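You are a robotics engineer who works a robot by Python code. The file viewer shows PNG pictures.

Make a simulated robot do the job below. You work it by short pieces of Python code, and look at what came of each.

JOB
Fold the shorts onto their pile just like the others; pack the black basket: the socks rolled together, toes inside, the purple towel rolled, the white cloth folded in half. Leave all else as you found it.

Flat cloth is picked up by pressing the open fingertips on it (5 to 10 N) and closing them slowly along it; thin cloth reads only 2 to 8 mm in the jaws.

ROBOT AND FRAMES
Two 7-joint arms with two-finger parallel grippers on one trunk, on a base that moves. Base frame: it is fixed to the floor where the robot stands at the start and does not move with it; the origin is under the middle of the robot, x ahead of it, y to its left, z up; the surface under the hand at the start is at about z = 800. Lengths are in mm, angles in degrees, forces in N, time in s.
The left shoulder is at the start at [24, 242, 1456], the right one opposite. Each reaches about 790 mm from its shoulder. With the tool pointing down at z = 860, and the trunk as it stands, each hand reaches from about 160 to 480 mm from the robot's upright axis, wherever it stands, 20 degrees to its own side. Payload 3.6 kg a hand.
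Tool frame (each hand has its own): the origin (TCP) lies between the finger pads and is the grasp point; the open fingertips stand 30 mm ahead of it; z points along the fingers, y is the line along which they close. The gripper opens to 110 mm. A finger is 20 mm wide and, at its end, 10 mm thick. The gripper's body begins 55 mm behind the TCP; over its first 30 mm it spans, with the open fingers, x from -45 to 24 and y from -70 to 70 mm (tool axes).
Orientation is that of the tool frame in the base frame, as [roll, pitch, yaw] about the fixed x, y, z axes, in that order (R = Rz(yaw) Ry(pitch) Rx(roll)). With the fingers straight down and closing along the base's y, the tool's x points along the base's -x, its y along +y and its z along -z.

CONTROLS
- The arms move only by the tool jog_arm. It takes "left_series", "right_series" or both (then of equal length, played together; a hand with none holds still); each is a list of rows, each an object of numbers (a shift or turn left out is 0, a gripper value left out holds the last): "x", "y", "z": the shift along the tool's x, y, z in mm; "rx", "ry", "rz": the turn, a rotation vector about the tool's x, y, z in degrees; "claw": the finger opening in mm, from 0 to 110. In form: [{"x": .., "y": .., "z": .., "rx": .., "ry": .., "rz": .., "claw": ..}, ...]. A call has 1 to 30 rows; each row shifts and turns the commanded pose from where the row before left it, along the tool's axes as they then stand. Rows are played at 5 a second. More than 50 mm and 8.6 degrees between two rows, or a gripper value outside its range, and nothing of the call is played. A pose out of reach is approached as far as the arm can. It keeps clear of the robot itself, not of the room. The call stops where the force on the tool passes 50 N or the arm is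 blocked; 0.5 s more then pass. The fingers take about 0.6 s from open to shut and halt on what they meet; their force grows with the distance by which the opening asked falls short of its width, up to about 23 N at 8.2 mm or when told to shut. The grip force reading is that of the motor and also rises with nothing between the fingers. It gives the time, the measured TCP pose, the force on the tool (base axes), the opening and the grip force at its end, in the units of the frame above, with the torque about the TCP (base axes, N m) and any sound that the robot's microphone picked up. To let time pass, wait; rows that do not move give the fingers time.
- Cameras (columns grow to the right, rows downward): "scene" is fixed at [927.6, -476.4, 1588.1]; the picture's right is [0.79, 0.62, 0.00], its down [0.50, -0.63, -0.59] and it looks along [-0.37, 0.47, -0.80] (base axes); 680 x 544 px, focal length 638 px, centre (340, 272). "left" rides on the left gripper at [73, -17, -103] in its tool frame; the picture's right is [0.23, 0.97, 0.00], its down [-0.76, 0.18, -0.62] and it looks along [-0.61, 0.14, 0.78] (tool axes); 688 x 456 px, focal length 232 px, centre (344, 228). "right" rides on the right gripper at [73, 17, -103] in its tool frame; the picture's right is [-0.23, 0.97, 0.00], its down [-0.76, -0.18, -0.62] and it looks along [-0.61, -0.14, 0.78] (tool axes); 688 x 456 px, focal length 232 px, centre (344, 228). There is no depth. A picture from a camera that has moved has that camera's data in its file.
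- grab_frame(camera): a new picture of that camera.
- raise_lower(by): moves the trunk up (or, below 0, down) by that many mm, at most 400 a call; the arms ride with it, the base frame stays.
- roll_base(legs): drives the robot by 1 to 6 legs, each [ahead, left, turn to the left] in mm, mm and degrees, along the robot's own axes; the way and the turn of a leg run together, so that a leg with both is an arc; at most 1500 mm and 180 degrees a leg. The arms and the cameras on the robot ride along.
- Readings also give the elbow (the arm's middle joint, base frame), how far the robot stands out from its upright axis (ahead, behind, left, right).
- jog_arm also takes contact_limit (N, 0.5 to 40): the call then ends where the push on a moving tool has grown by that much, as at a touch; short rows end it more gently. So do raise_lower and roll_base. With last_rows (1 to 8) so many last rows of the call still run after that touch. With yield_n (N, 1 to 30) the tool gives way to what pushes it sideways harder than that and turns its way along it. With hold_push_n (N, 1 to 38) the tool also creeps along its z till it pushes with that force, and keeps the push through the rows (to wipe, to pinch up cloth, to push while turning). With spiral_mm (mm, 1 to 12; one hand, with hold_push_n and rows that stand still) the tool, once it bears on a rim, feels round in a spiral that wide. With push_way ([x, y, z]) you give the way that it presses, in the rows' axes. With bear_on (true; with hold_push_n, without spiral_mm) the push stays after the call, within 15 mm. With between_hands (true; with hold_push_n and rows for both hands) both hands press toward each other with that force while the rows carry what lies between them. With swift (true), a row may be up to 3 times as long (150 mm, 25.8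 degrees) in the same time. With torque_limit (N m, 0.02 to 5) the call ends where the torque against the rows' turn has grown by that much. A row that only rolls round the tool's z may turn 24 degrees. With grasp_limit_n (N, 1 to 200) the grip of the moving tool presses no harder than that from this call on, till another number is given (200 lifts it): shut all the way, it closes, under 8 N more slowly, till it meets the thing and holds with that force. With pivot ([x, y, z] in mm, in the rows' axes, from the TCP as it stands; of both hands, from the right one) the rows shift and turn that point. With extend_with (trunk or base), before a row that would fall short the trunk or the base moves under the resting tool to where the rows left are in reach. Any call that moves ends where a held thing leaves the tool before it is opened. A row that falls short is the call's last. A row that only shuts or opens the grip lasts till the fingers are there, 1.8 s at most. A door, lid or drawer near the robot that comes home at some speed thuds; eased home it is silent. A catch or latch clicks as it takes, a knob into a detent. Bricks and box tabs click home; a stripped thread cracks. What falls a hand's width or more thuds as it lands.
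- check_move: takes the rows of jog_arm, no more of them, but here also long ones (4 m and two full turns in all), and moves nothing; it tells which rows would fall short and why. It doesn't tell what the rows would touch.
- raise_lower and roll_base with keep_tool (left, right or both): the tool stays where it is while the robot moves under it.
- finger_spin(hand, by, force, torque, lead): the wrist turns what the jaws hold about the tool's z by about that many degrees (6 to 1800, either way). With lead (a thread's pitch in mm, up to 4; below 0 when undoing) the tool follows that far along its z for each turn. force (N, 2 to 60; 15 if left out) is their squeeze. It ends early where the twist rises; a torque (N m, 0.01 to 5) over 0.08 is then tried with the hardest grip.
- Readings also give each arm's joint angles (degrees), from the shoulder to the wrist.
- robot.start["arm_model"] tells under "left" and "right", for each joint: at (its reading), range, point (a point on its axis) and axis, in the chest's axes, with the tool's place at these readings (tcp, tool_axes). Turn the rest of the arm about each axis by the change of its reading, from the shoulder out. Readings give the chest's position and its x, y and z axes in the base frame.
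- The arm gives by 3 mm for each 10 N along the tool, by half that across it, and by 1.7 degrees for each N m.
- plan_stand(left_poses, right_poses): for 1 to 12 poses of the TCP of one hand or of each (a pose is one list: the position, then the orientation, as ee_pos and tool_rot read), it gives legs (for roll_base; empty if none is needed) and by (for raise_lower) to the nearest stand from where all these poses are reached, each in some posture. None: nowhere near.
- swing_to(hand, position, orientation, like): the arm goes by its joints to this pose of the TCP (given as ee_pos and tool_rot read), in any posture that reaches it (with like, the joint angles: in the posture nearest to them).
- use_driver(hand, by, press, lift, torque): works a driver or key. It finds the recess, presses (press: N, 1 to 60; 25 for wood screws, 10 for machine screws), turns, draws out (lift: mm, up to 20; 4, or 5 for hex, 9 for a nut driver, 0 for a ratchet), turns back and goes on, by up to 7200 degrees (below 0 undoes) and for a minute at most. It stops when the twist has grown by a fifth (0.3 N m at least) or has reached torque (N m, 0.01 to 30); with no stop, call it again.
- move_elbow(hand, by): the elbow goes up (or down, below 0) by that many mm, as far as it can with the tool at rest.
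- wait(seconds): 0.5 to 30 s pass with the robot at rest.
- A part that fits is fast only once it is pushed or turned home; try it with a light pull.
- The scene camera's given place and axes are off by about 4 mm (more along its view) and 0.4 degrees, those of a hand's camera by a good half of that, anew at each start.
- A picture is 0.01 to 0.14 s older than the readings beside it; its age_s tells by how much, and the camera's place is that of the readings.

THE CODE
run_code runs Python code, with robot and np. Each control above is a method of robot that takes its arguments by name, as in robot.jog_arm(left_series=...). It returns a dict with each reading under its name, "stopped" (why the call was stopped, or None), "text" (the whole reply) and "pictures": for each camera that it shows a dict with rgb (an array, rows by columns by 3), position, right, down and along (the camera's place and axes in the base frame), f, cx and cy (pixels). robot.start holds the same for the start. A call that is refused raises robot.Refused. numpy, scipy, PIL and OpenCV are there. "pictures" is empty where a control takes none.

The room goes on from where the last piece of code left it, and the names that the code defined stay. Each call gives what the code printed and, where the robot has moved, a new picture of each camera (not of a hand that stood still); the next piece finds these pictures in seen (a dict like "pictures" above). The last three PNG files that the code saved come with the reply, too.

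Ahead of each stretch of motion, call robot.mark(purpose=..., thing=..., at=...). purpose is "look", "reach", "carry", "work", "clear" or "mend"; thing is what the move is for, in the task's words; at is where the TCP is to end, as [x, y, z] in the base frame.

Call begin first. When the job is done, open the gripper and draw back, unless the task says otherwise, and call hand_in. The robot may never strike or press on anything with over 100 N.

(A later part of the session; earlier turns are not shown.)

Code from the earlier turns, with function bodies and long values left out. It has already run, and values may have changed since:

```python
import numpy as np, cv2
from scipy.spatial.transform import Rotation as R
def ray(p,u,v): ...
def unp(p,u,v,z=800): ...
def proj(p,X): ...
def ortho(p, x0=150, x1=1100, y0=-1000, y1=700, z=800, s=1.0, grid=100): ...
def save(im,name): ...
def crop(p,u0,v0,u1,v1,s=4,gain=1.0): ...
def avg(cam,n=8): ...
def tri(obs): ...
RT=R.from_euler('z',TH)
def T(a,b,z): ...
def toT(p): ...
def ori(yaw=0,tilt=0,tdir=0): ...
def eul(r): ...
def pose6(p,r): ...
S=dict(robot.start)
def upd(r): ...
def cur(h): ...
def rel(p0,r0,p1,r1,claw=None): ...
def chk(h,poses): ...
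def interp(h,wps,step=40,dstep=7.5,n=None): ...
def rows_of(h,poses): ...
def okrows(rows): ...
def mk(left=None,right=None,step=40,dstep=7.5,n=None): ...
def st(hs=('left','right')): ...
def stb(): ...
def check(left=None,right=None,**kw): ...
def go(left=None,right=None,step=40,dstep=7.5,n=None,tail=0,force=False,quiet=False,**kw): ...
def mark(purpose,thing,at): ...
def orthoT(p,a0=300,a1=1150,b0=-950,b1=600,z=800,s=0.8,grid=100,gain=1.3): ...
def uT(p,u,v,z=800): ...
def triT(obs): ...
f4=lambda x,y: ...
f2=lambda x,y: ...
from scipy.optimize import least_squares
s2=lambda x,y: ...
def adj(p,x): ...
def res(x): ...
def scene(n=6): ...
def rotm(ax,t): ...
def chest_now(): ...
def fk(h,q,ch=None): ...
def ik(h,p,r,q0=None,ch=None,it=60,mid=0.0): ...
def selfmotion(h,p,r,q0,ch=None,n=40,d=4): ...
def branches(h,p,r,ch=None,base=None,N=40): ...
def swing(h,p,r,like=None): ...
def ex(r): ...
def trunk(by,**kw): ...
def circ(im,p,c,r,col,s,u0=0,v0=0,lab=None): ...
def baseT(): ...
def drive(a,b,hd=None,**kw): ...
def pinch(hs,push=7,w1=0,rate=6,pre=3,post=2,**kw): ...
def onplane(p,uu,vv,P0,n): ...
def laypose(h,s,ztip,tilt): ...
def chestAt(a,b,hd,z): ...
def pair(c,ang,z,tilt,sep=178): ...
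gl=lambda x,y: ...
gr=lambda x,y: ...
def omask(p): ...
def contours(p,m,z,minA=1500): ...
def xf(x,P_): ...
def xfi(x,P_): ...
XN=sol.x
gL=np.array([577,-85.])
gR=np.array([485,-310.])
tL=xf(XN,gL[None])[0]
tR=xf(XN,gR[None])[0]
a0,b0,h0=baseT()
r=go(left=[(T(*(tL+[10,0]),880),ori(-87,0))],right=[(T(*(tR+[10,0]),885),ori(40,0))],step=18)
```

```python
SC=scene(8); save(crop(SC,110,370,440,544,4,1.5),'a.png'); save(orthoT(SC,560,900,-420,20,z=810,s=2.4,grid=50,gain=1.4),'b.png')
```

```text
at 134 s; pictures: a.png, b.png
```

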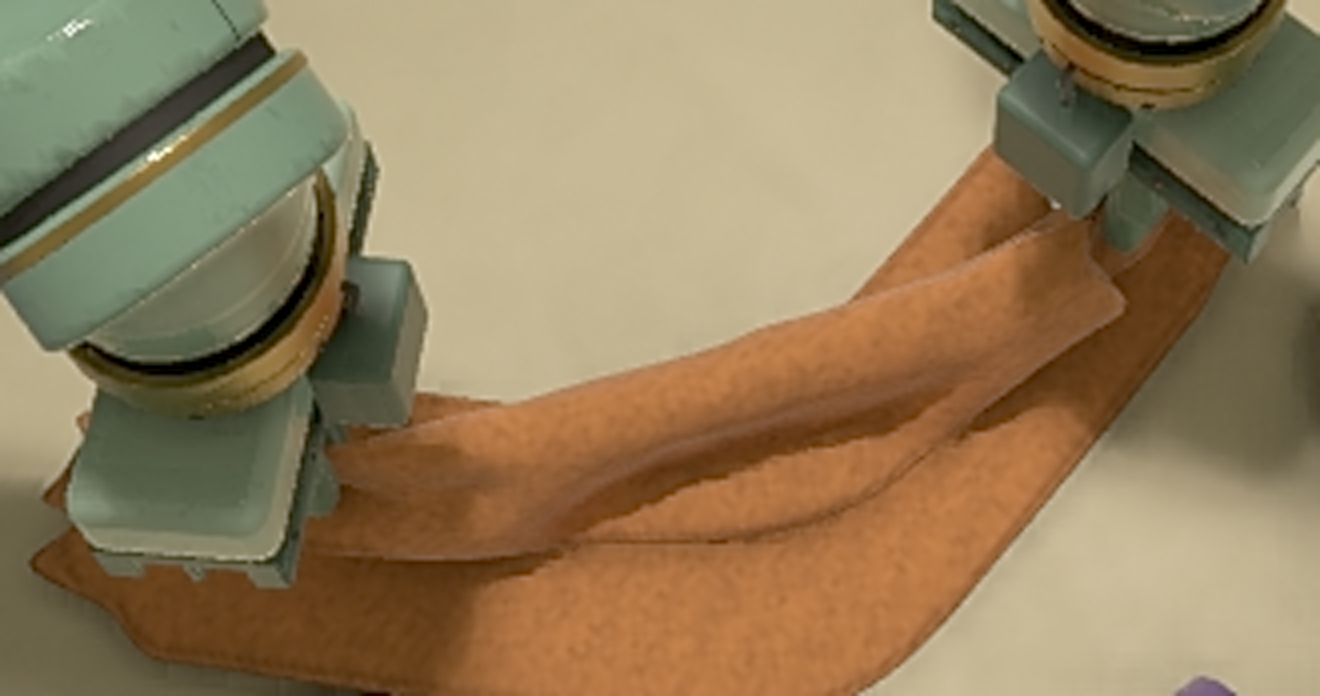

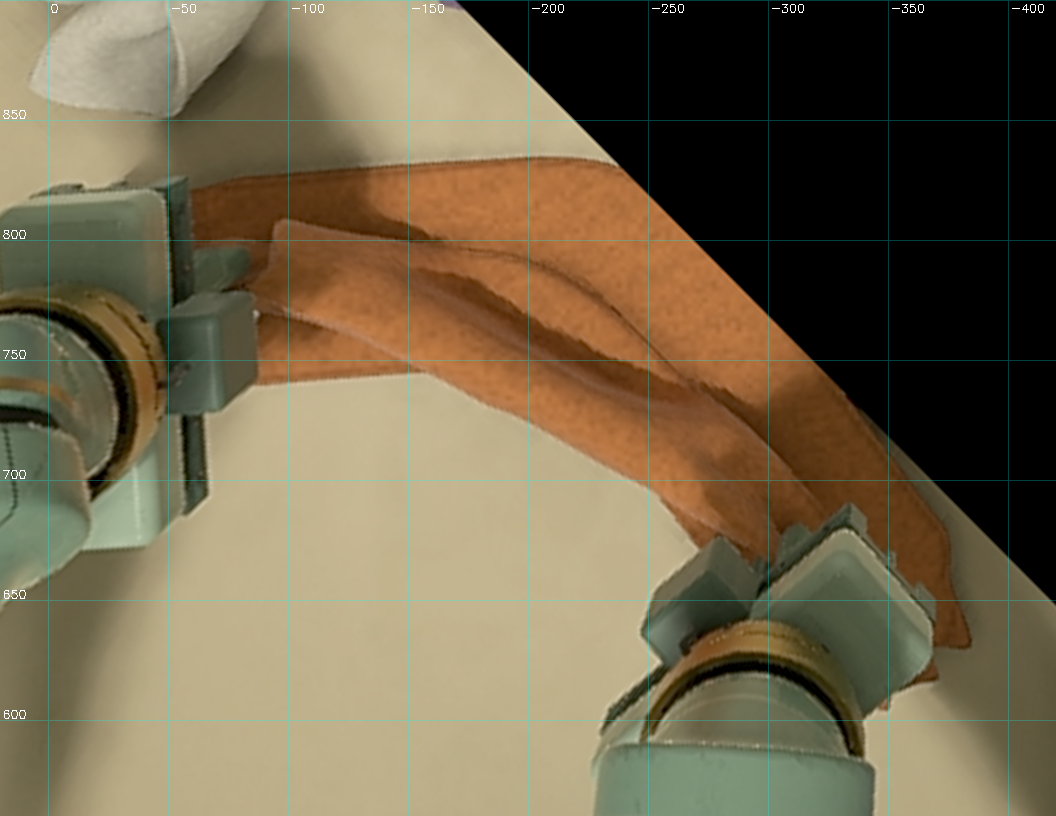

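```python
dv=np.array([0.92,-0.38])
WL=[(T(*(tL+dv*25),920),ori(-87,0)),(T(*(tL+dv*52),915),ori(-87,0)),(T(*(tL+dv*48),885),ori(-87,0)),(T(*(tL+dv*20),853),ori(-87,0)),(T(*(tL+dv*2),839),ori(-87,0))]
WR=[(T(*(tR+dv*25),925),ori(40,0)),(T(*(tR+dv*52),920),ori(40,0)),(T(*(tR+dv*48),890),ori(40,0)),(T(*(tR+dv*20),859),ori(40,0)),(T(*(tR+dv*2),845),ori(40,0))]
r=go(WL,WR,step=14)
SC=scene(8); save(orthoT(SC,560,900,-420,20,z=810,s=2.4,grid=50,gain=1.4),'b.png')
```

```text
["left joints allow a turn about the tool's z of: [150.0, -220.0]", "right joints allow a turn about the tool's z of: [110.0, -220.0]"]
left T [782.3 -97.5 838.7] z [ 0. -0. -1.] y [1.   0.05 0.  ] w 4.6 g 22.4 F [-0.4 -0.4  0.4] q [47, -1, -36, 47, 55, -103, -29] elb [ 521.   19. 1080.]
right T [ 674.1 -314.7  845. ] z [ 0. -0. -1.] y [-0.64  0.77 -0.  ] w 4.3 g 22.8 F [ 0.4  0.4 -0.3] q [28, 10, -38, 86, 65, -123, 40] elb [ 437. -481. 1016.]
at 137 s; pictures: scene, right, left, b.png
```

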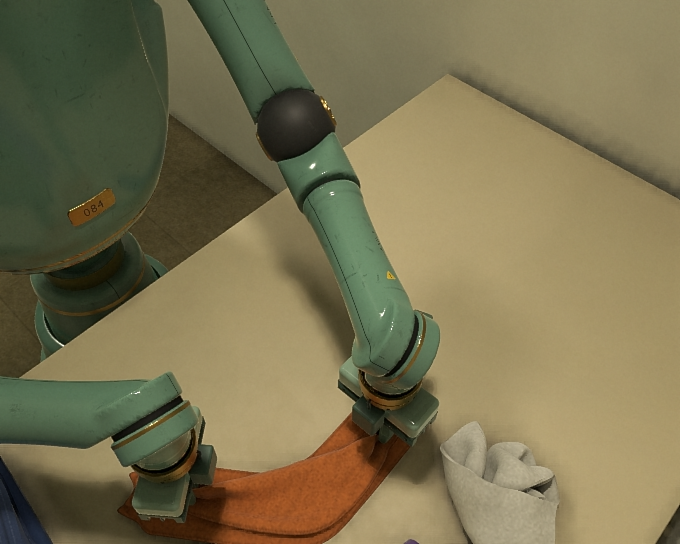

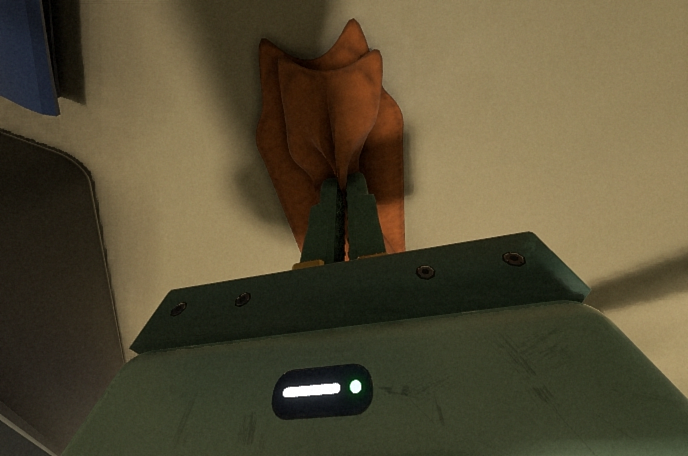

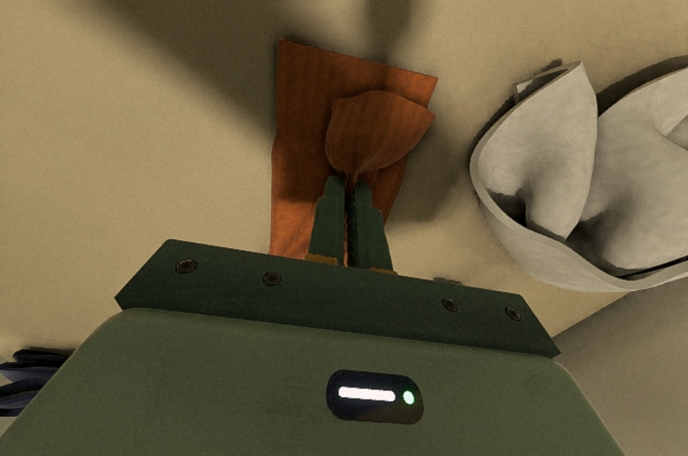

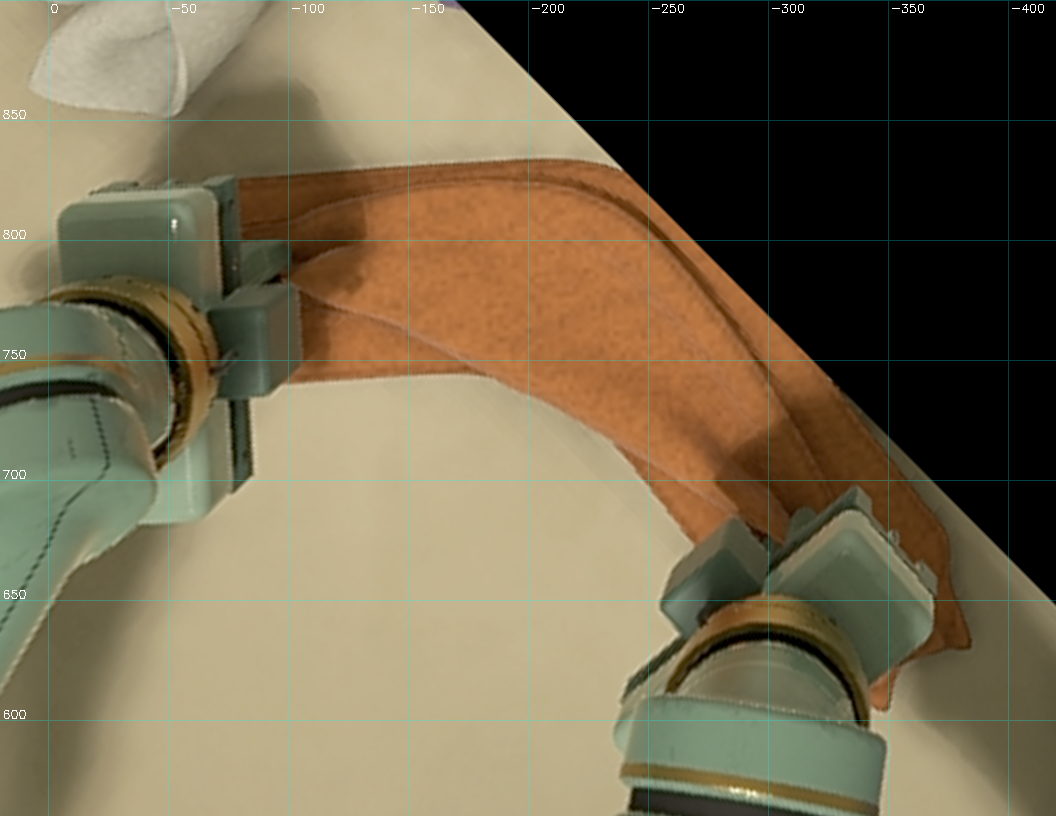

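```python
mark('clear','the near sock',T(640,-400,960))
r=go([(T(*(tL+dv*1),836),ori(-87,0),12),(T(*tL,836),ori(-87,0),56)],[(T(*(tR+dv*1),842),ori(40,0),12),(T(*tR,842),ori(40,0),56)],n=8,tail=1,quiet=True)
r=go([(T(*tL,875),ori(-87,0),56),(T(700,-130,915),ori(-120,15,-75),56)],[(T(*tR,880),ori(40,0),56),(T(690,-430,990),ori(60,10,20),80)],step=30)
SC=scene(8); save(orthoT(SC,560,900,-420,20,z=810,s=2.4,grid=50,gain=1.4),'b.png')
```

```text
["left joints allow a turn about the tool's z of: [150.0, -220.0]", "right joints allow a turn about the tool's z of: [110.0, -220.0]"]
["left joints allow a turn about the tool's z of: [130.0, -130.0]", "right joints allow a turn about the tool's z of: [140.0, -210.0]"]
left T [ 700.2 -129.   915.1] z [ 0.07 -0.25 -0.97] y [ 0.86 -0.48  0.18] w 56.4 g 0.2 F [ 0.2 -0.1  0.2] q [31, 8, -33, 93, 74, -122, -40] elb [ 453.   71. 1024.]
right T [ 689.6 -430.2  989.7] z [ 0.17  0.06 -0.98] y [-0.85  0.51 -0.11] w 80.2 g 0.0 F [0.3 0.7 0.2] q [31, 31, -27, 112, 95, -140, 32] elb [ 439. -590. 1058.]
at 146 s; pictures: scene, right, left, b.png
```

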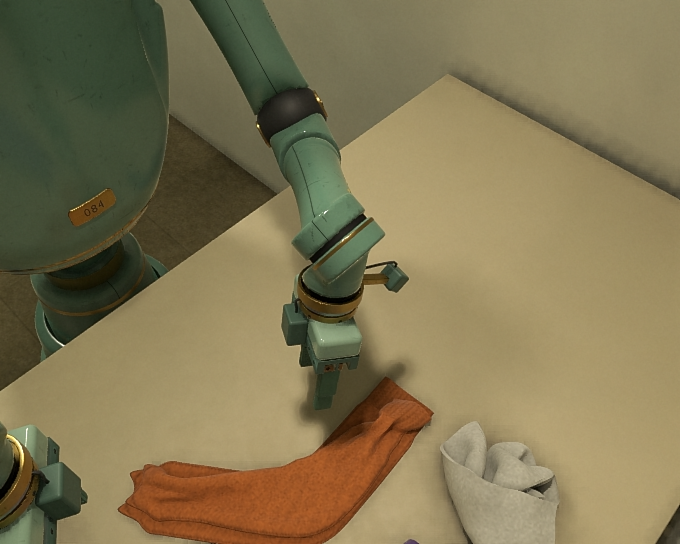

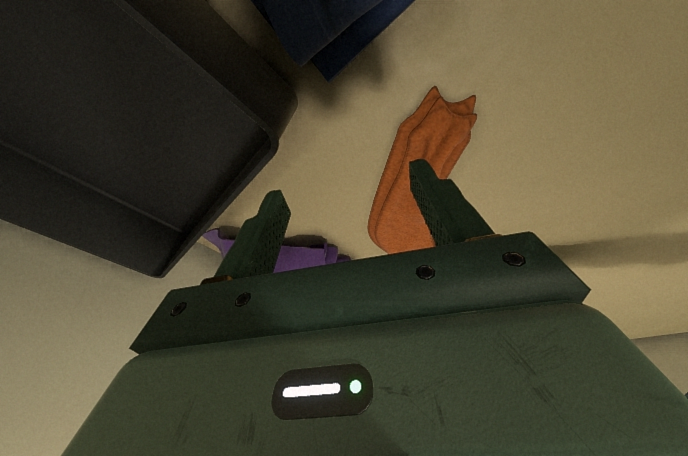

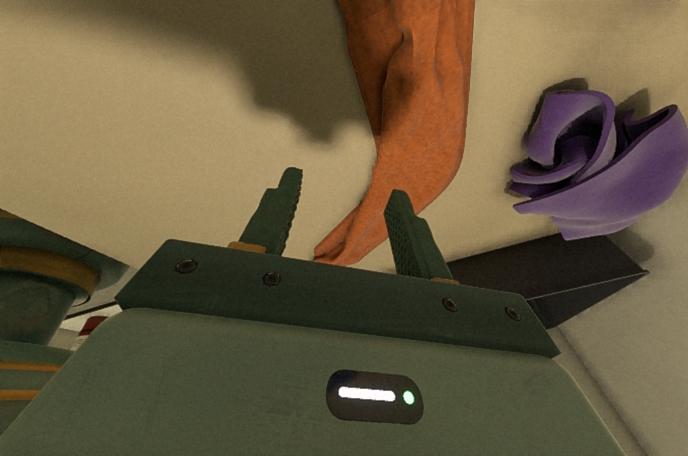

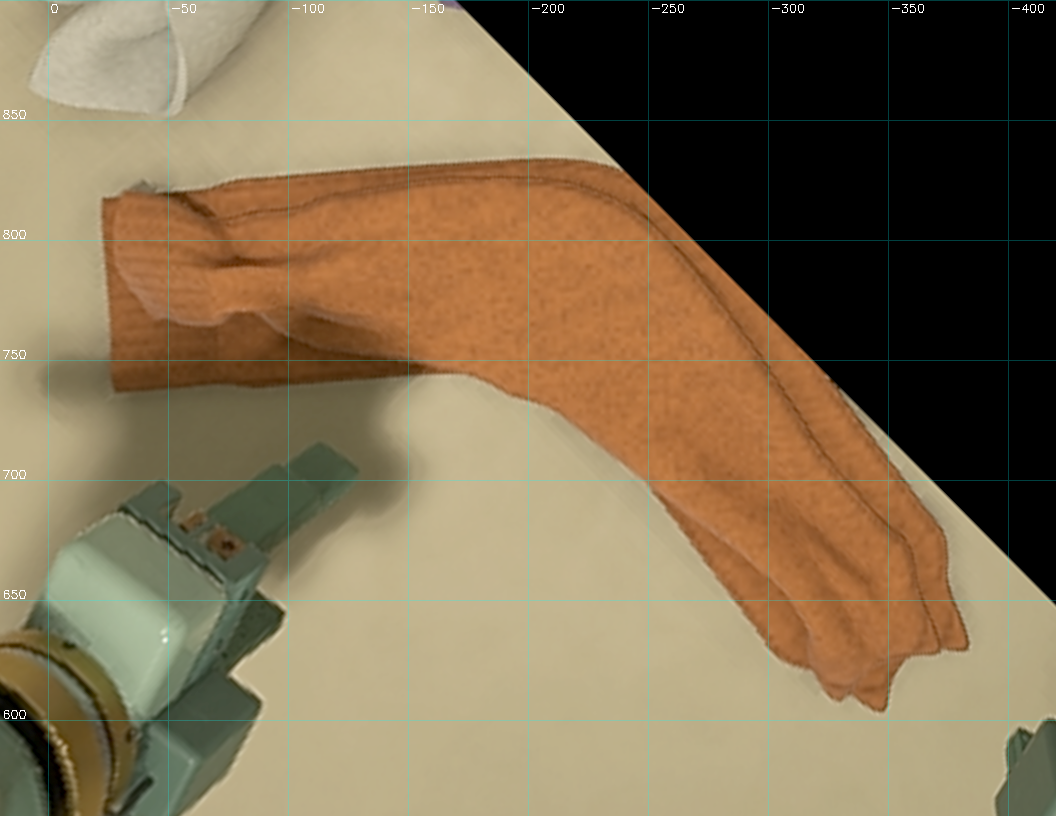

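```python
dS=np.array([np.cos(np.radians(41.7)),np.sin(np.radians(41.7))]); pS=np.array([dS[1],-dS[0]])
Cc=np.array([625,-358.])+dS*43+pS*6; print(Cc)
RP=ori(104,60,-76)
def tcp_from(c,z,r,off): return T(c[0],c[1],z)-r.apply(off)
pk=tcp_from(Cc,802,RP,[-9,0,29]); print(toT(pk))
for q,pts in branches('left',pk,RP,base=[25,5,-35,70,0,0,0]): print(q.round(),toT(pts[3]).round(),toT(pts[5]).round())
W=[(T(690,-200,930),ori(-45,28,-76),58),(T(670,-260,915),ori(30,44,-76),58),(pk+[0,0,45],RP,58),(pk+[0,0,20],RP,58)]
print(check(W))
# straight-wrist winding postures
for q in ([75,20,-75,75,0,0,0],[70,25,-70,75,0,0,0],[62,20,-62,75,0,0,0],[70,20,-85,75,0,0,0],[70,15,-100,70,0,0,0]):
    p,Rm,pts,_=fk('left',q); M=RT.inv().as_matrix()@Rm; z=M[:,2]; up=np.array([0,0,1.])-z*z[2]; up/=np.linalg.norm(up)
    print(q,toT(p).round(),'elb',toT(pts[3]).round(),'dir',round(np.degrees(np.arctan2(z[1],z[0]))),'pitch',round(np.degrees(np.arcsin(z[2]))),'cam from up (about z)',round(np.degrees(np.arctan2(np.cross(up,M[:,0])@z,up@M[:,0]))),'px',np.round(proj(SC,p)[:2]))
```

```text
[ 661.09682397 -333.87492384]
[ 656.10966778 -313.87253292  824.29422863]
[ 18.  -4. -36.  68.  74. -51. 123.] [386.   5. 994.] [ 616. -154.  919.]
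[  60.    8. -115.   68.   70.    8.  170.] [ 541.   57. 1103.] [ 616. -154.  919.]
[  21.    1.  -45.   68. -125.   44.  -77.] [403.  24. 998.] [ 616. -154.  919.]
[  52.   10. -102.   68.  -37.    4.  -92.] [ 520.   68. 1078.] [ 616. -154.  919.]
[  55.    9. -107.   68. -161.   -3.   39.] [ 527.   65. 1086.] [ 616. -154.  919.]
[  52.   10. -102.   68.  145.   -4.   89.] [ 520.   68. 1078.] [ 616. -154.  919.]
[  55.    9. -107.   68.   25.    3. -150.] [ 528.   65. 1087.] [ 616. -154.  919.]
every row is in reach
[75, 20, -75, 75, 0, 0, 0] [ 894. -238. 1214.] elb [ 579.  122. 1198.] dir -52 pitch 3 cam from up (about z) -109 px [393. 450.]
[70, 25, -70, 75, 0, 0, 0] [ 917. -174. 1191.] elb [ 563.  148. 1179.] dir -46 pitch 3 cam from up (about z) -113 px [480. 419.]
[62, 20, -62, 75, 0, 0, 0] [ 904. -201. 1174.] elb [ 554.  124. 1141.] dir -46 pitch 6 cam from up (about z) -123 px [436. 444.]
[70, 20, -85, 75, 0, 0, 0] [ 856. -252. 1084.] elb [ 568.  121. 1169.] dir -56 pitch -9 cam from up (about z) -111 px [331. 491.]
[70, 15, -100, 70, 0, 0, 0] [ 810. -274.  969.] elb [ 570.   94. 1159.] dir -61 pitch -22 cam from up (about z) -108 px [280. 512.]
at 146 s; pictures: scene
```

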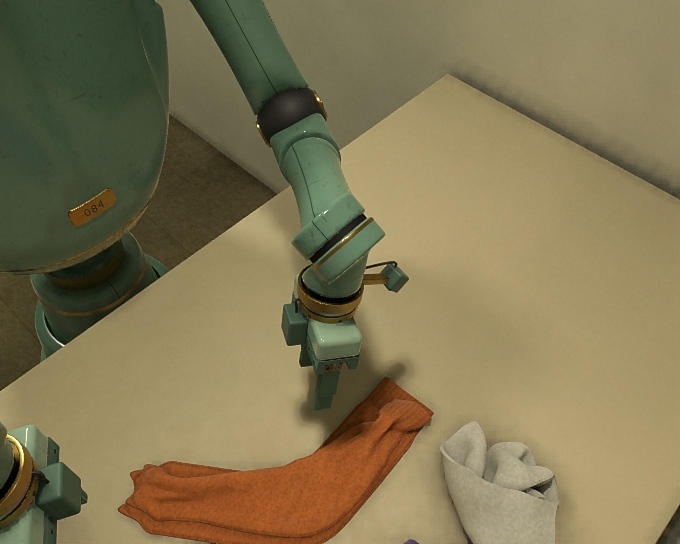

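```python
mark('reach','the socks (both toes)',pk)
r=go(W,[(T(690,-540,1060),ori(75,20,55),100)],step=35,dstep=8.2)
Lp=avg('left'); save(orthoT(Lp,570,760,-410,-230,z=808,s=5,grid=20,gain=1.5),'a.png')
```

```text
["left joints allow a turn about the tool's z of: [310.0, 0.0]", "right joints allow a turn about the tool's z of: [180.0, -180.0]"]
left T [ 655.1 -315.3  844.6] z [ 0.21 -0.84 -0.5 ] y [-0.97 -0.24  0.01] w 56.4 g 0.1 F [ 0.1 -0.1  0.4] q [15, -6, -32, 73, 70, -57, 128] elb [374.  -4. 991.]
right T [ 690.1 -540.6 1059.6] z [ 0.2   0.28 -0.94] y [-0.96  0.27 -0.12] w 101.0 g 0.1 F [0.7 0.5 0.3] q [28, 43, -4, 109, 116, -138, 1] elb [ 411. -653. 1091.]
at 152 s; pictures: scene, right, left, a.png
```

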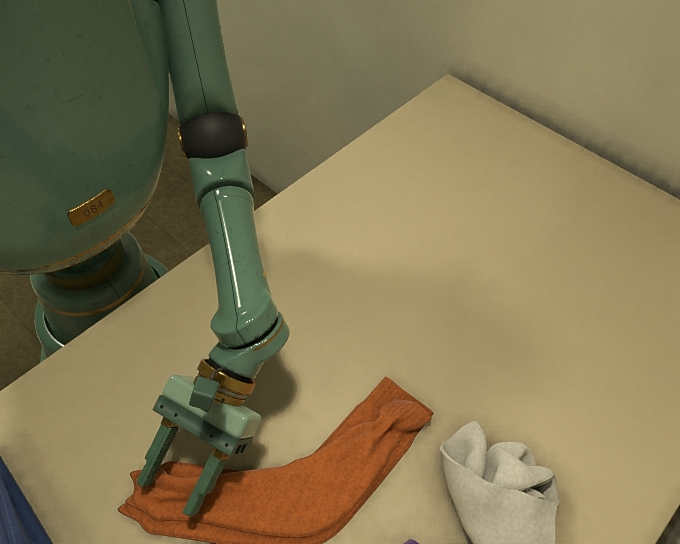

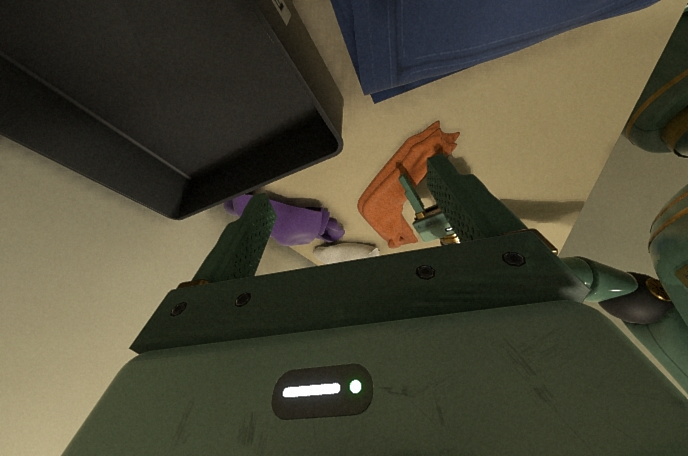

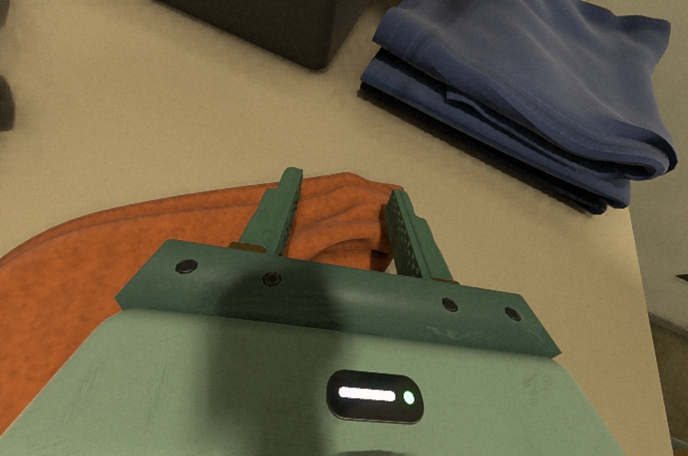

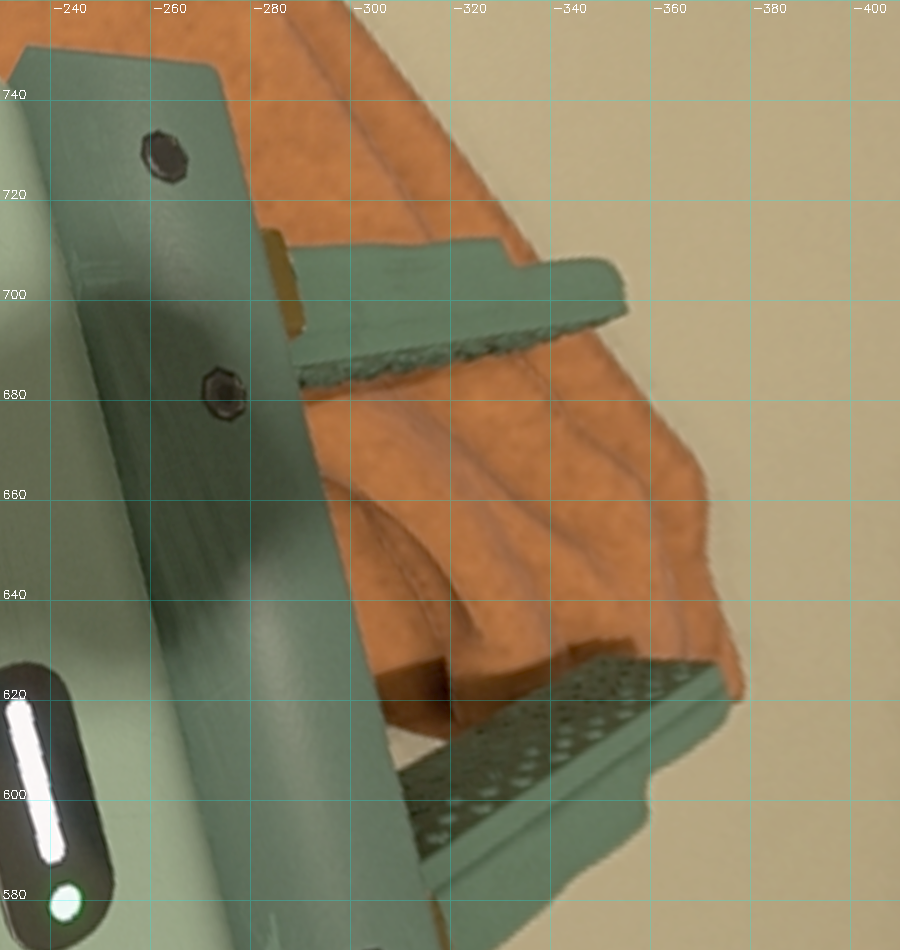

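```python
pk2=pk+T(-6,5,0)
r=go([(pk2+[0,0,8],RP)],step=10,quiet=True)
PW=[-0.866,0,0.5]
r=upd(robot.jog_arm(left_series=[{'x':-2.6,'z':1.5}]*2+[{'x':0}]*4,hold_push_n=6,push_way=PW)); ex(r); st(['left'])
r=pinch(['left'],push=6,pre=0,rate=7,post=3,push_way=PW)
SC=scene(8); save(crop(SC,90,380,290,544,5,1.5),'a.png')
```

```text
["left joints allow a turn about the tool's z of: [310.0, -10.0]"]
left T [ 651.  -308.7  823.6] z [ 0.21 -0.85 -0.49] y [-0.97 -0.24 -0.  ] w 56.5 g 0.1 F [-1.2  0.4  5.7] q [15, -5, -31, 69, 73, -55, 121] elb [372.  -2. 991.]
left T [ 651.1 -308.5  823.7] z [ 0.21 -0.85 -0.49] y [-0.97 -0.24 -0.01] w 8.0 g 20.3 F [-0.2 -0.2  5.8] q [15, -5, -31, 69, 73, -54, 121] elb [373.  -2. 990.]
at 158 s; pictures: scene, left, a.png
```

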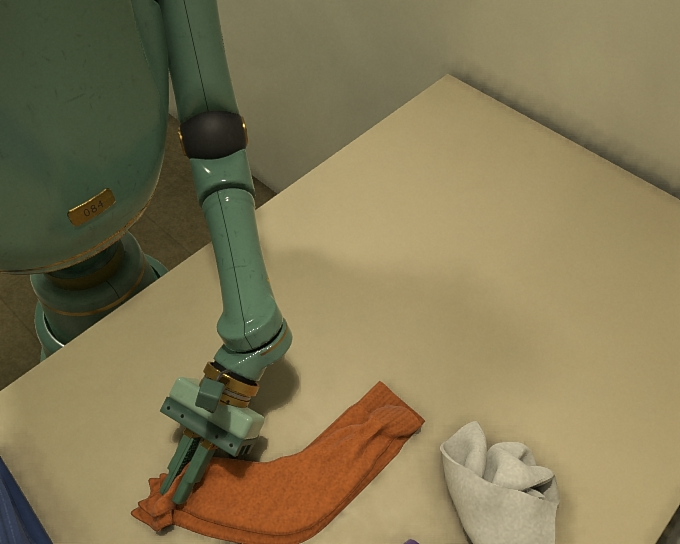

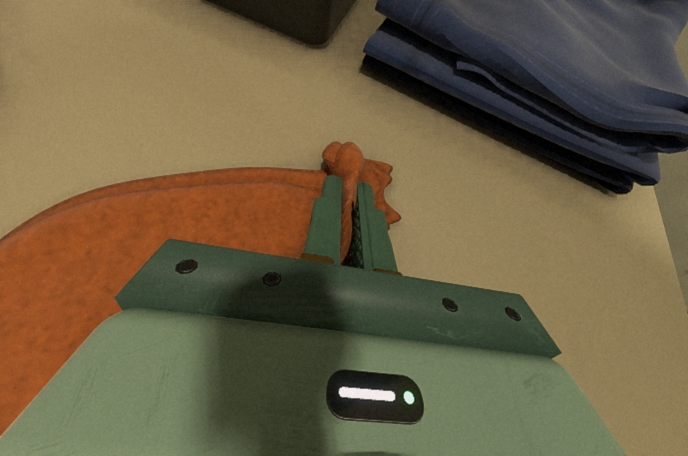

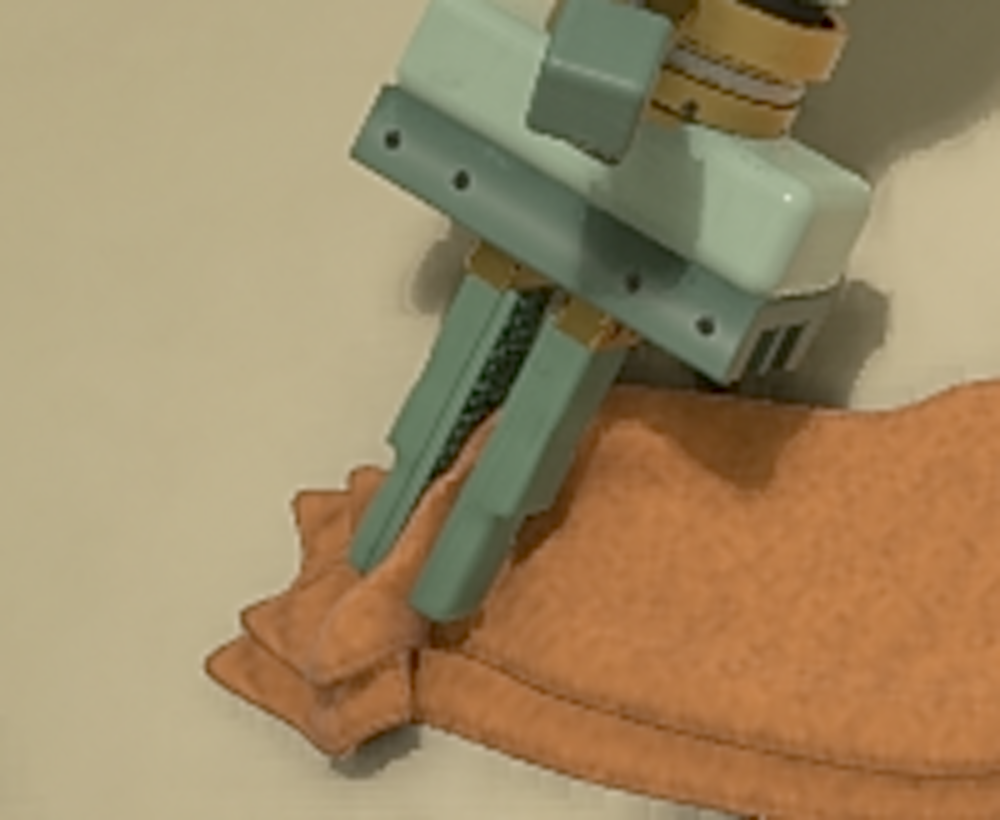

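```python
def straight(h,pT,pitch,q0):
    def f(x):
        p,Rm,pts,_=fk(h,[*x,0,0,0]); return np.r_[toT(p)-pT,5*(np.degrees(np.arcsin(Rm[2,2]))-pitch)]
    s=least_squares(f,q0[:4]); return s.x,np.abs(s.fun).max()
def desc(h,q):
    p,Rm,pts,_=fk(h,q); M=RT.inv().as_matrix()@Rm; z=M[:,2]; up=np.array([0,0,1.])-z*z[2]; up/=np.linalg.norm(up)
    return f"{np.round(q).astype(int).tolist()} tcp {toT(p).round()} elb {toT(pts[3]).round()} dir {np.degrees(np.arctan2(z[1],z[0])):.0f} pitch {np.degrees(np.arcsin(z[2])):.0f} cam {np.degrees(np.arctan2(np.cross(up,M[:,0])@z,up@M[:,0])):.0f} px {np.round(proj(SC,p)[:2])}"
for pT,pi in [((750,-260,1210),0),((760,-240,1230),0),((760,-240,1120),-12),((760,-240,1050),-24),((760,-240,1100),-24)]:
    x,e=straight('left',pT,pi,[75,20,-75,85]); print(round(e,1),desc('left',[*x,0,0,0]))
mark('work','the socks (lift by the toes)',T(755,-250,1220))
r=go([(pk2+T(3,3,45),RP),(pk2+T(40,35,150),ori(106,66,-74))],step=22)
```

```text
0.0 [78, 32, -85, 102, 0, 0, 0] tcp [ 750. -260. 1210.] elb [ 561.  180. 1217.] dir -70 pitch 0 cam -104 px [216. 330.]
0.0 [82, 34, -85, 103, 0, 0, 0] tcp [ 760. -240. 1230.] elb [ 558.  194. 1235.] dir -68 pitch 0 cam -100 px [244. 306.]
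0.0 [82, 32, -97, 99, 0, 0, 0] tcp [ 760. -240. 1120.] elb [ 562.  183. 1226.] dir -68 pitch -12 cam -103 px [258. 381.]
0.0 [88, 27, -112, 93, 0, 0, 0] tcp [ 760. -240. 1050.] elb [ 578.  156. 1248.] dir -69 pitch -24 cam -97 px [265. 417.]
0.0 [97, 27, -115, 97, 0, 0, 0] tcp [ 760. -240. 1100.] elb [ 580.  159. 1294.] dir -70 pitch -24 cam -90 px [260. 392.]
["left joints allow a turn about the tool's z of: [360.0, -20.0]"]
left T [ 690.7 -274.6  972.6] z [ 0.25 -0.87 -0.42] y [-0.96 -0.28  0.  ] w 7.9 g 20.5 F [ 0.  -0.2  0.2] q [19, 1, -29, 94, 74, -70, 150] elb [396.  31. 995.]
at 160 s; pictures: scene, left
```

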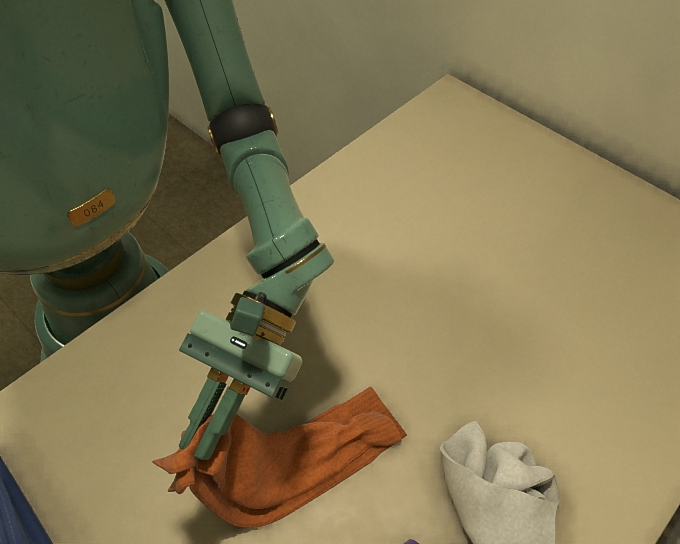

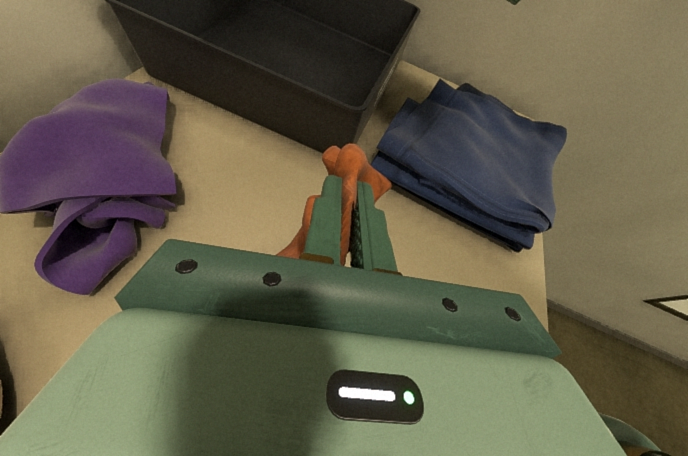

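```python
def swingq(h,q,show=False):
    q=np.array(q,float); q0=np.array(S[h+'_joint angles'])
    if show:
        for f in np.linspace(0,1,6): print('   ',desc(h,q0+(q-q0)*f))
    p,Rm,_,_=fk(h,q); return swing(h,p,R.from_matrix(Rm),q)
x0,_=straight('left',(760,-235,1230),0,[80,30,-85,100])
q0=np.array(S['left_joint angles']); q1=np.array([*x0,85,0,100])
for f in np.linspace(0,1,6): print('   ',desc('left',q0+(q1-q0)*f))
r=swingq('left',q1)
SC=scene(6); Rp=avg('right'); save(crop(SC,120,180,420,544,3,1.5),'a.png')
```

```text
[19, 1, -29, 94, 74, -70, 150] tcp [ 690. -274.  972.] elb [396.  31. 995.] dir -74 pitch -25 cam -0 px [200. 426.]
    [32, 8, -40, 96, 76, -56, 140] tcp [ 716. -294. 1048.] elb [ 455.   64. 1024.] dir -72 pitch -18 cam 20 px [187. 425.]
    [44, 15, -52, 98, 78, -42, 130] tcp [ 725. -301. 1107.] elb [ 503.   98. 1066.] dir -72 pitch -12 cam 37 px [174. 410.]
    [57, 22, -63, 100, 81, -28, 120] tcp [ 732. -295. 1153.] elb [ 537.  132. 1119.] dir -72 pitch -8 cam 51 px [175. 384.]
    [69, 28, -74, 102, 83, -14, 110] tcp [ 743. -273. 1191.] elb [ 555.  165. 1177.] dir -71 pitch -4 cam 64 px [200. 349.]
    [82, 35, -85, 104, 85, 0, 100] tcp [ 760. -235. 1230.] elb [ 556.  198. 1235.] dir -68 pitch -0 cam 75 px [250. 301.]
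left T [ 760.8 -234.6 1230.4] z [ 0.37 -0.93 -0.  ] y [-0.25 -0.1  -0.96] w 7.2 g 19.3 F [ 0.3 -0.1  0. ] q [82, 35, -85, 104, 102, 0, 83] elb [ 555.  199. 1235.]
at 163 s; pictures: scene, left, a.png
```

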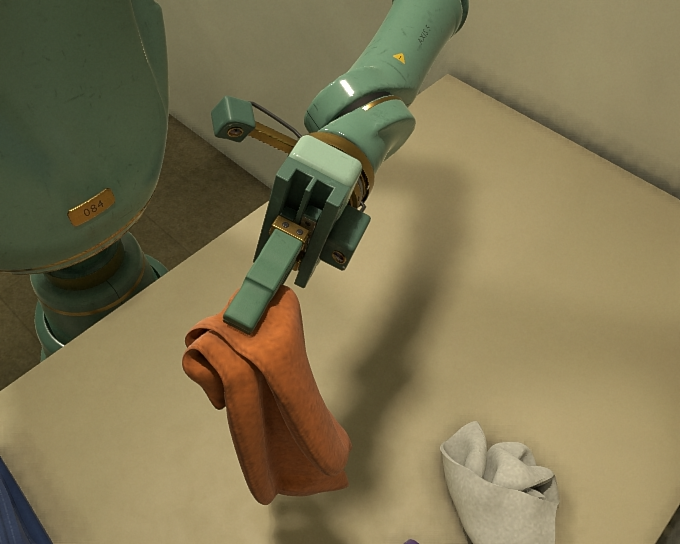

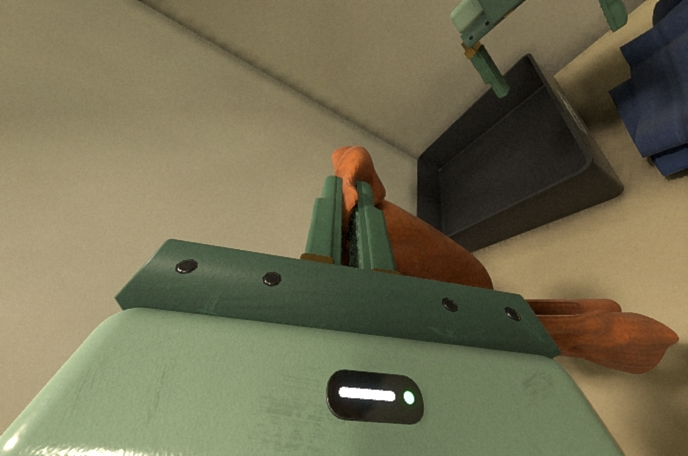

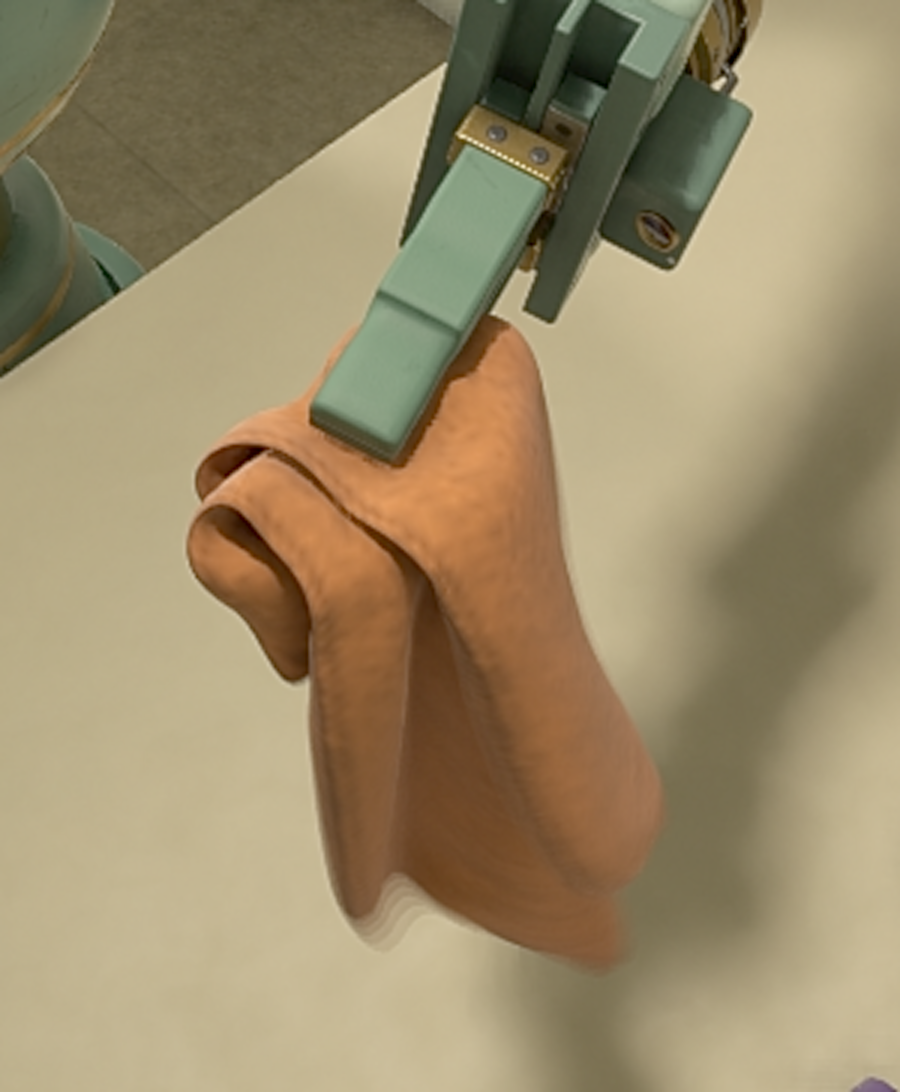

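```python
def wind(pT,pitch,q5,q7,h='left'):
    x,e=straight(h,pT,pitch,S[h+'_joint angles']); assert e<1,e
    r=swingq(h,[*x,q5,0,q7]); print(desc(h,S[h+'_joint angles']),S['clock'])
def shot(u0=120,v0=150,u1=420,v1=544,name='a.png',s=3):
    global SC
    SC=scene(1); SC=scene(3); save(crop(SC,u0,v0,u1,v1,s,1.5),name)
mark('work','the socks (roll them up from the toes)',T(760,-235,1250))
wind((760,-235,1250),14,25,15); shot()
```

```text
Traceback (most recent call last):
  File "code56", line 9, in <module>
    wind((760,-235,1250),14,25,15); shot()
    ~~~~^^^^^^^^^^^^^^^^^^^^^^^^^^
  File "code56", line 4, in wind
    r=swingq(h,[*x,q5,0,q7]); print(desc(h,S[h+'_joint angles']),S['clock'])
  File "code55", line 6, in swingq
    p,Rm,_,_=fk(h,q); return swing(h,p,R.from_matrix(Rm),q)
                             ~~~~~^^^^^^^^^^^^^^^^^^^^^^^^^
  File "code13", line 5, in swing
    res=upd(robot.swing_to(**kw)); ex(res); st([h]); return res
            ~~~~~~~~~~~~~~^^^^^^
Refused: it found no way there; nothing moved
at 163 s; pictures: scene
```

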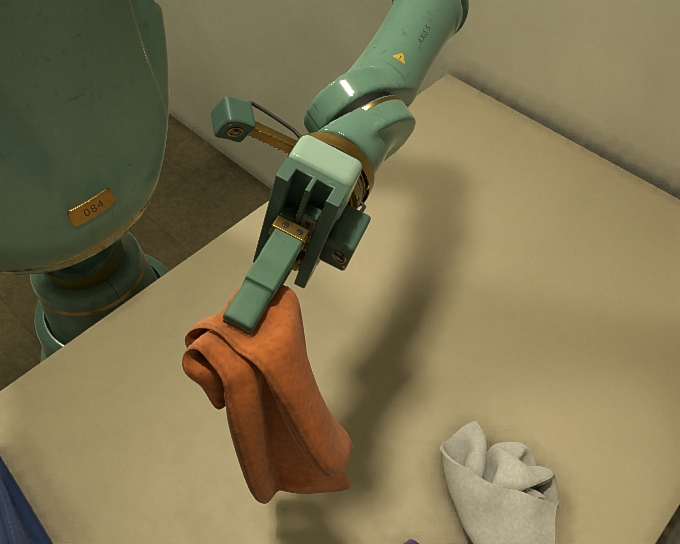

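```python
print(robot.check_move(left_series=[{'rz':20}]*27)['text'])
print(robot.check_move(left_series=[{'rz':10}]*30)['text'])
x,e=straight('left',(760,-235,1250),14,S['left_joint angles']); print(e,desc('left',[*x,25,0,15]))
print(S['text'])
```

```text
left hand would fall short: row 27 (row 27: joint 5, 7 at its end (1 is at the shoulder); short by 2.0 mm and 17.0 degrees; another posture of the arm reaches the last pose; with extend_with the robot looks for a place from which the rows are in reach)
every row is in reach
2.2737367544323206e-13 [61, 30, -64, 104, 25, 0, 15] tcp [ 760. -235. 1250.] elb [ 534.  174. 1147.] dir -64 pitch 14 cam -156 px [247. 284.]
clock: 162.4
left_ee_pos: [732.4, -312.2, 1230.4]
left_tool_rot: [-90.1, -15.3, -164.1]
left_wrist_force: [0.3, -0.1, 0.0]
left_moment: [0.02, 0.02, -0.06]
left_width: 7.2
left_grip_force: 19.3
left_joint angles: [81.6, 35.4, -85.0, 103.9, 102.5, -0.4, 82.7]
left_elbow: [572.9, 140.0, 1234.7]
right_ee_pos: [630.8, -609.0, 1060.1]
right_tool_rot: [-172.8, 18.6, -109.5]
right_wrist_force: [0.3, 0.4, 0.3]
right_moment: [-0.05, 0.06, 0.0]
right_width: 101.0
right_grip_force: 0.0
right_joint angles: [28.1, 42.7, -3.9, 109.0, 115.6, -137.5, 1.1]
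right_elbow: [340.9, -691.0, 1092.1]
trunk travel left (down, up): [-404.0, 359.0]
robot x, y, heading: [223.7, -224.8, -5.9]
stands out: [540.0, 310.0, 460.0, 530.0]
chest position: [248.1, -227.8, 1291.6]
chest axes: [[0.9922, -0.103, -0.0703], [0.1033, 0.9947, 0.0002], [0.0699, -0.0074, 0.9975]]
at 165 s; pictures: scene
```

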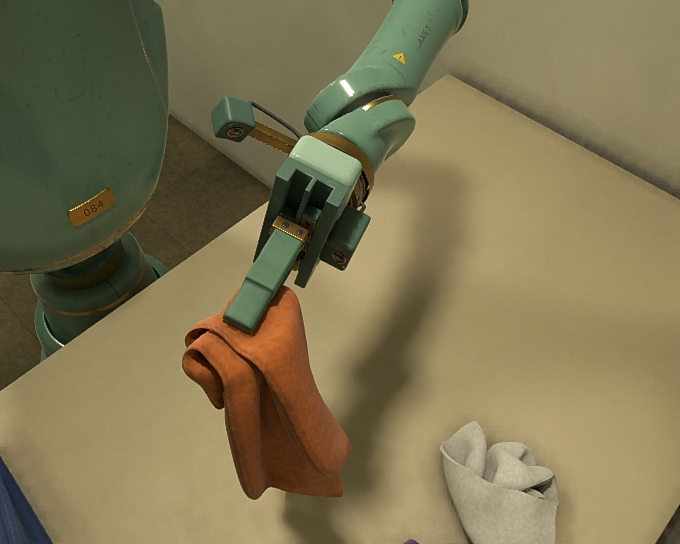

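```python
def windposes(pT,pitch,spin,h='left',lead=1.0):
    q0=np.array(S[h+'_joint angles']); p0,r0=cur(h)
    x0,_=straight(h,toT(p0),np.degrees(np.arcsin(r0.as_matrix()[2,2])),q0)
    x1,e=straight(h,pT,pitch,x0); assert e<1,e
    z1=fk(h,[*x1,0,0,0])[1][:,2]; z0=r0.apply([0,0,1]); ax=np.cross(z0,z1); ang=np.arcsin(np.linalg.norm(ax)); ax=ax/max(np.linalg.norm(ax),1e-9)
    n=max(4,int(np.ceil(np.hypot(spin,np.degrees(ang)*lead)/8.0))); out=[]
    for f in np.linspace(0,1,n+1)[1:]:
        g=min(1,f*lead); out.append((p0+(T(*pT)-p0)*g,R.from_rotvec(ax*ang*g)*r0*R.from_euler('z',spin*f,degrees=True),None))
    return out
def play(h,poses,**kw):
    rows=rows_of(h,poses); assert okrows(rows)
    t=robot.check_move(**{h+'_series':rows[:30]})['text']
    if 'every row' not in t: print(t); raise RuntimeError('reach')
    for i in range(0,len(rows),30):
        r=upd(robot.jog_arm(**{h+'_series':rows[i:i+30]},**kw)); ex(r)
    print(desc(h,S[h+'_joint angles']),'w',S[h+'_width'],'F',S[h+'_wrist_force']); return r
play('left',windposes((760,-235,1260),14,130,lead=2)); shot()
```

```text
[83, 34, -90, 105, 92, 22, -48] tcp [ 759. -235. 1261.] elb [ 559.  193. 1239.] dir -65 pitch 14 cam -155 px [244. 274.] w 6.8 F [0.7, -0.2, -0.1]
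at 170 s; pictures: scene, left, a.png
```

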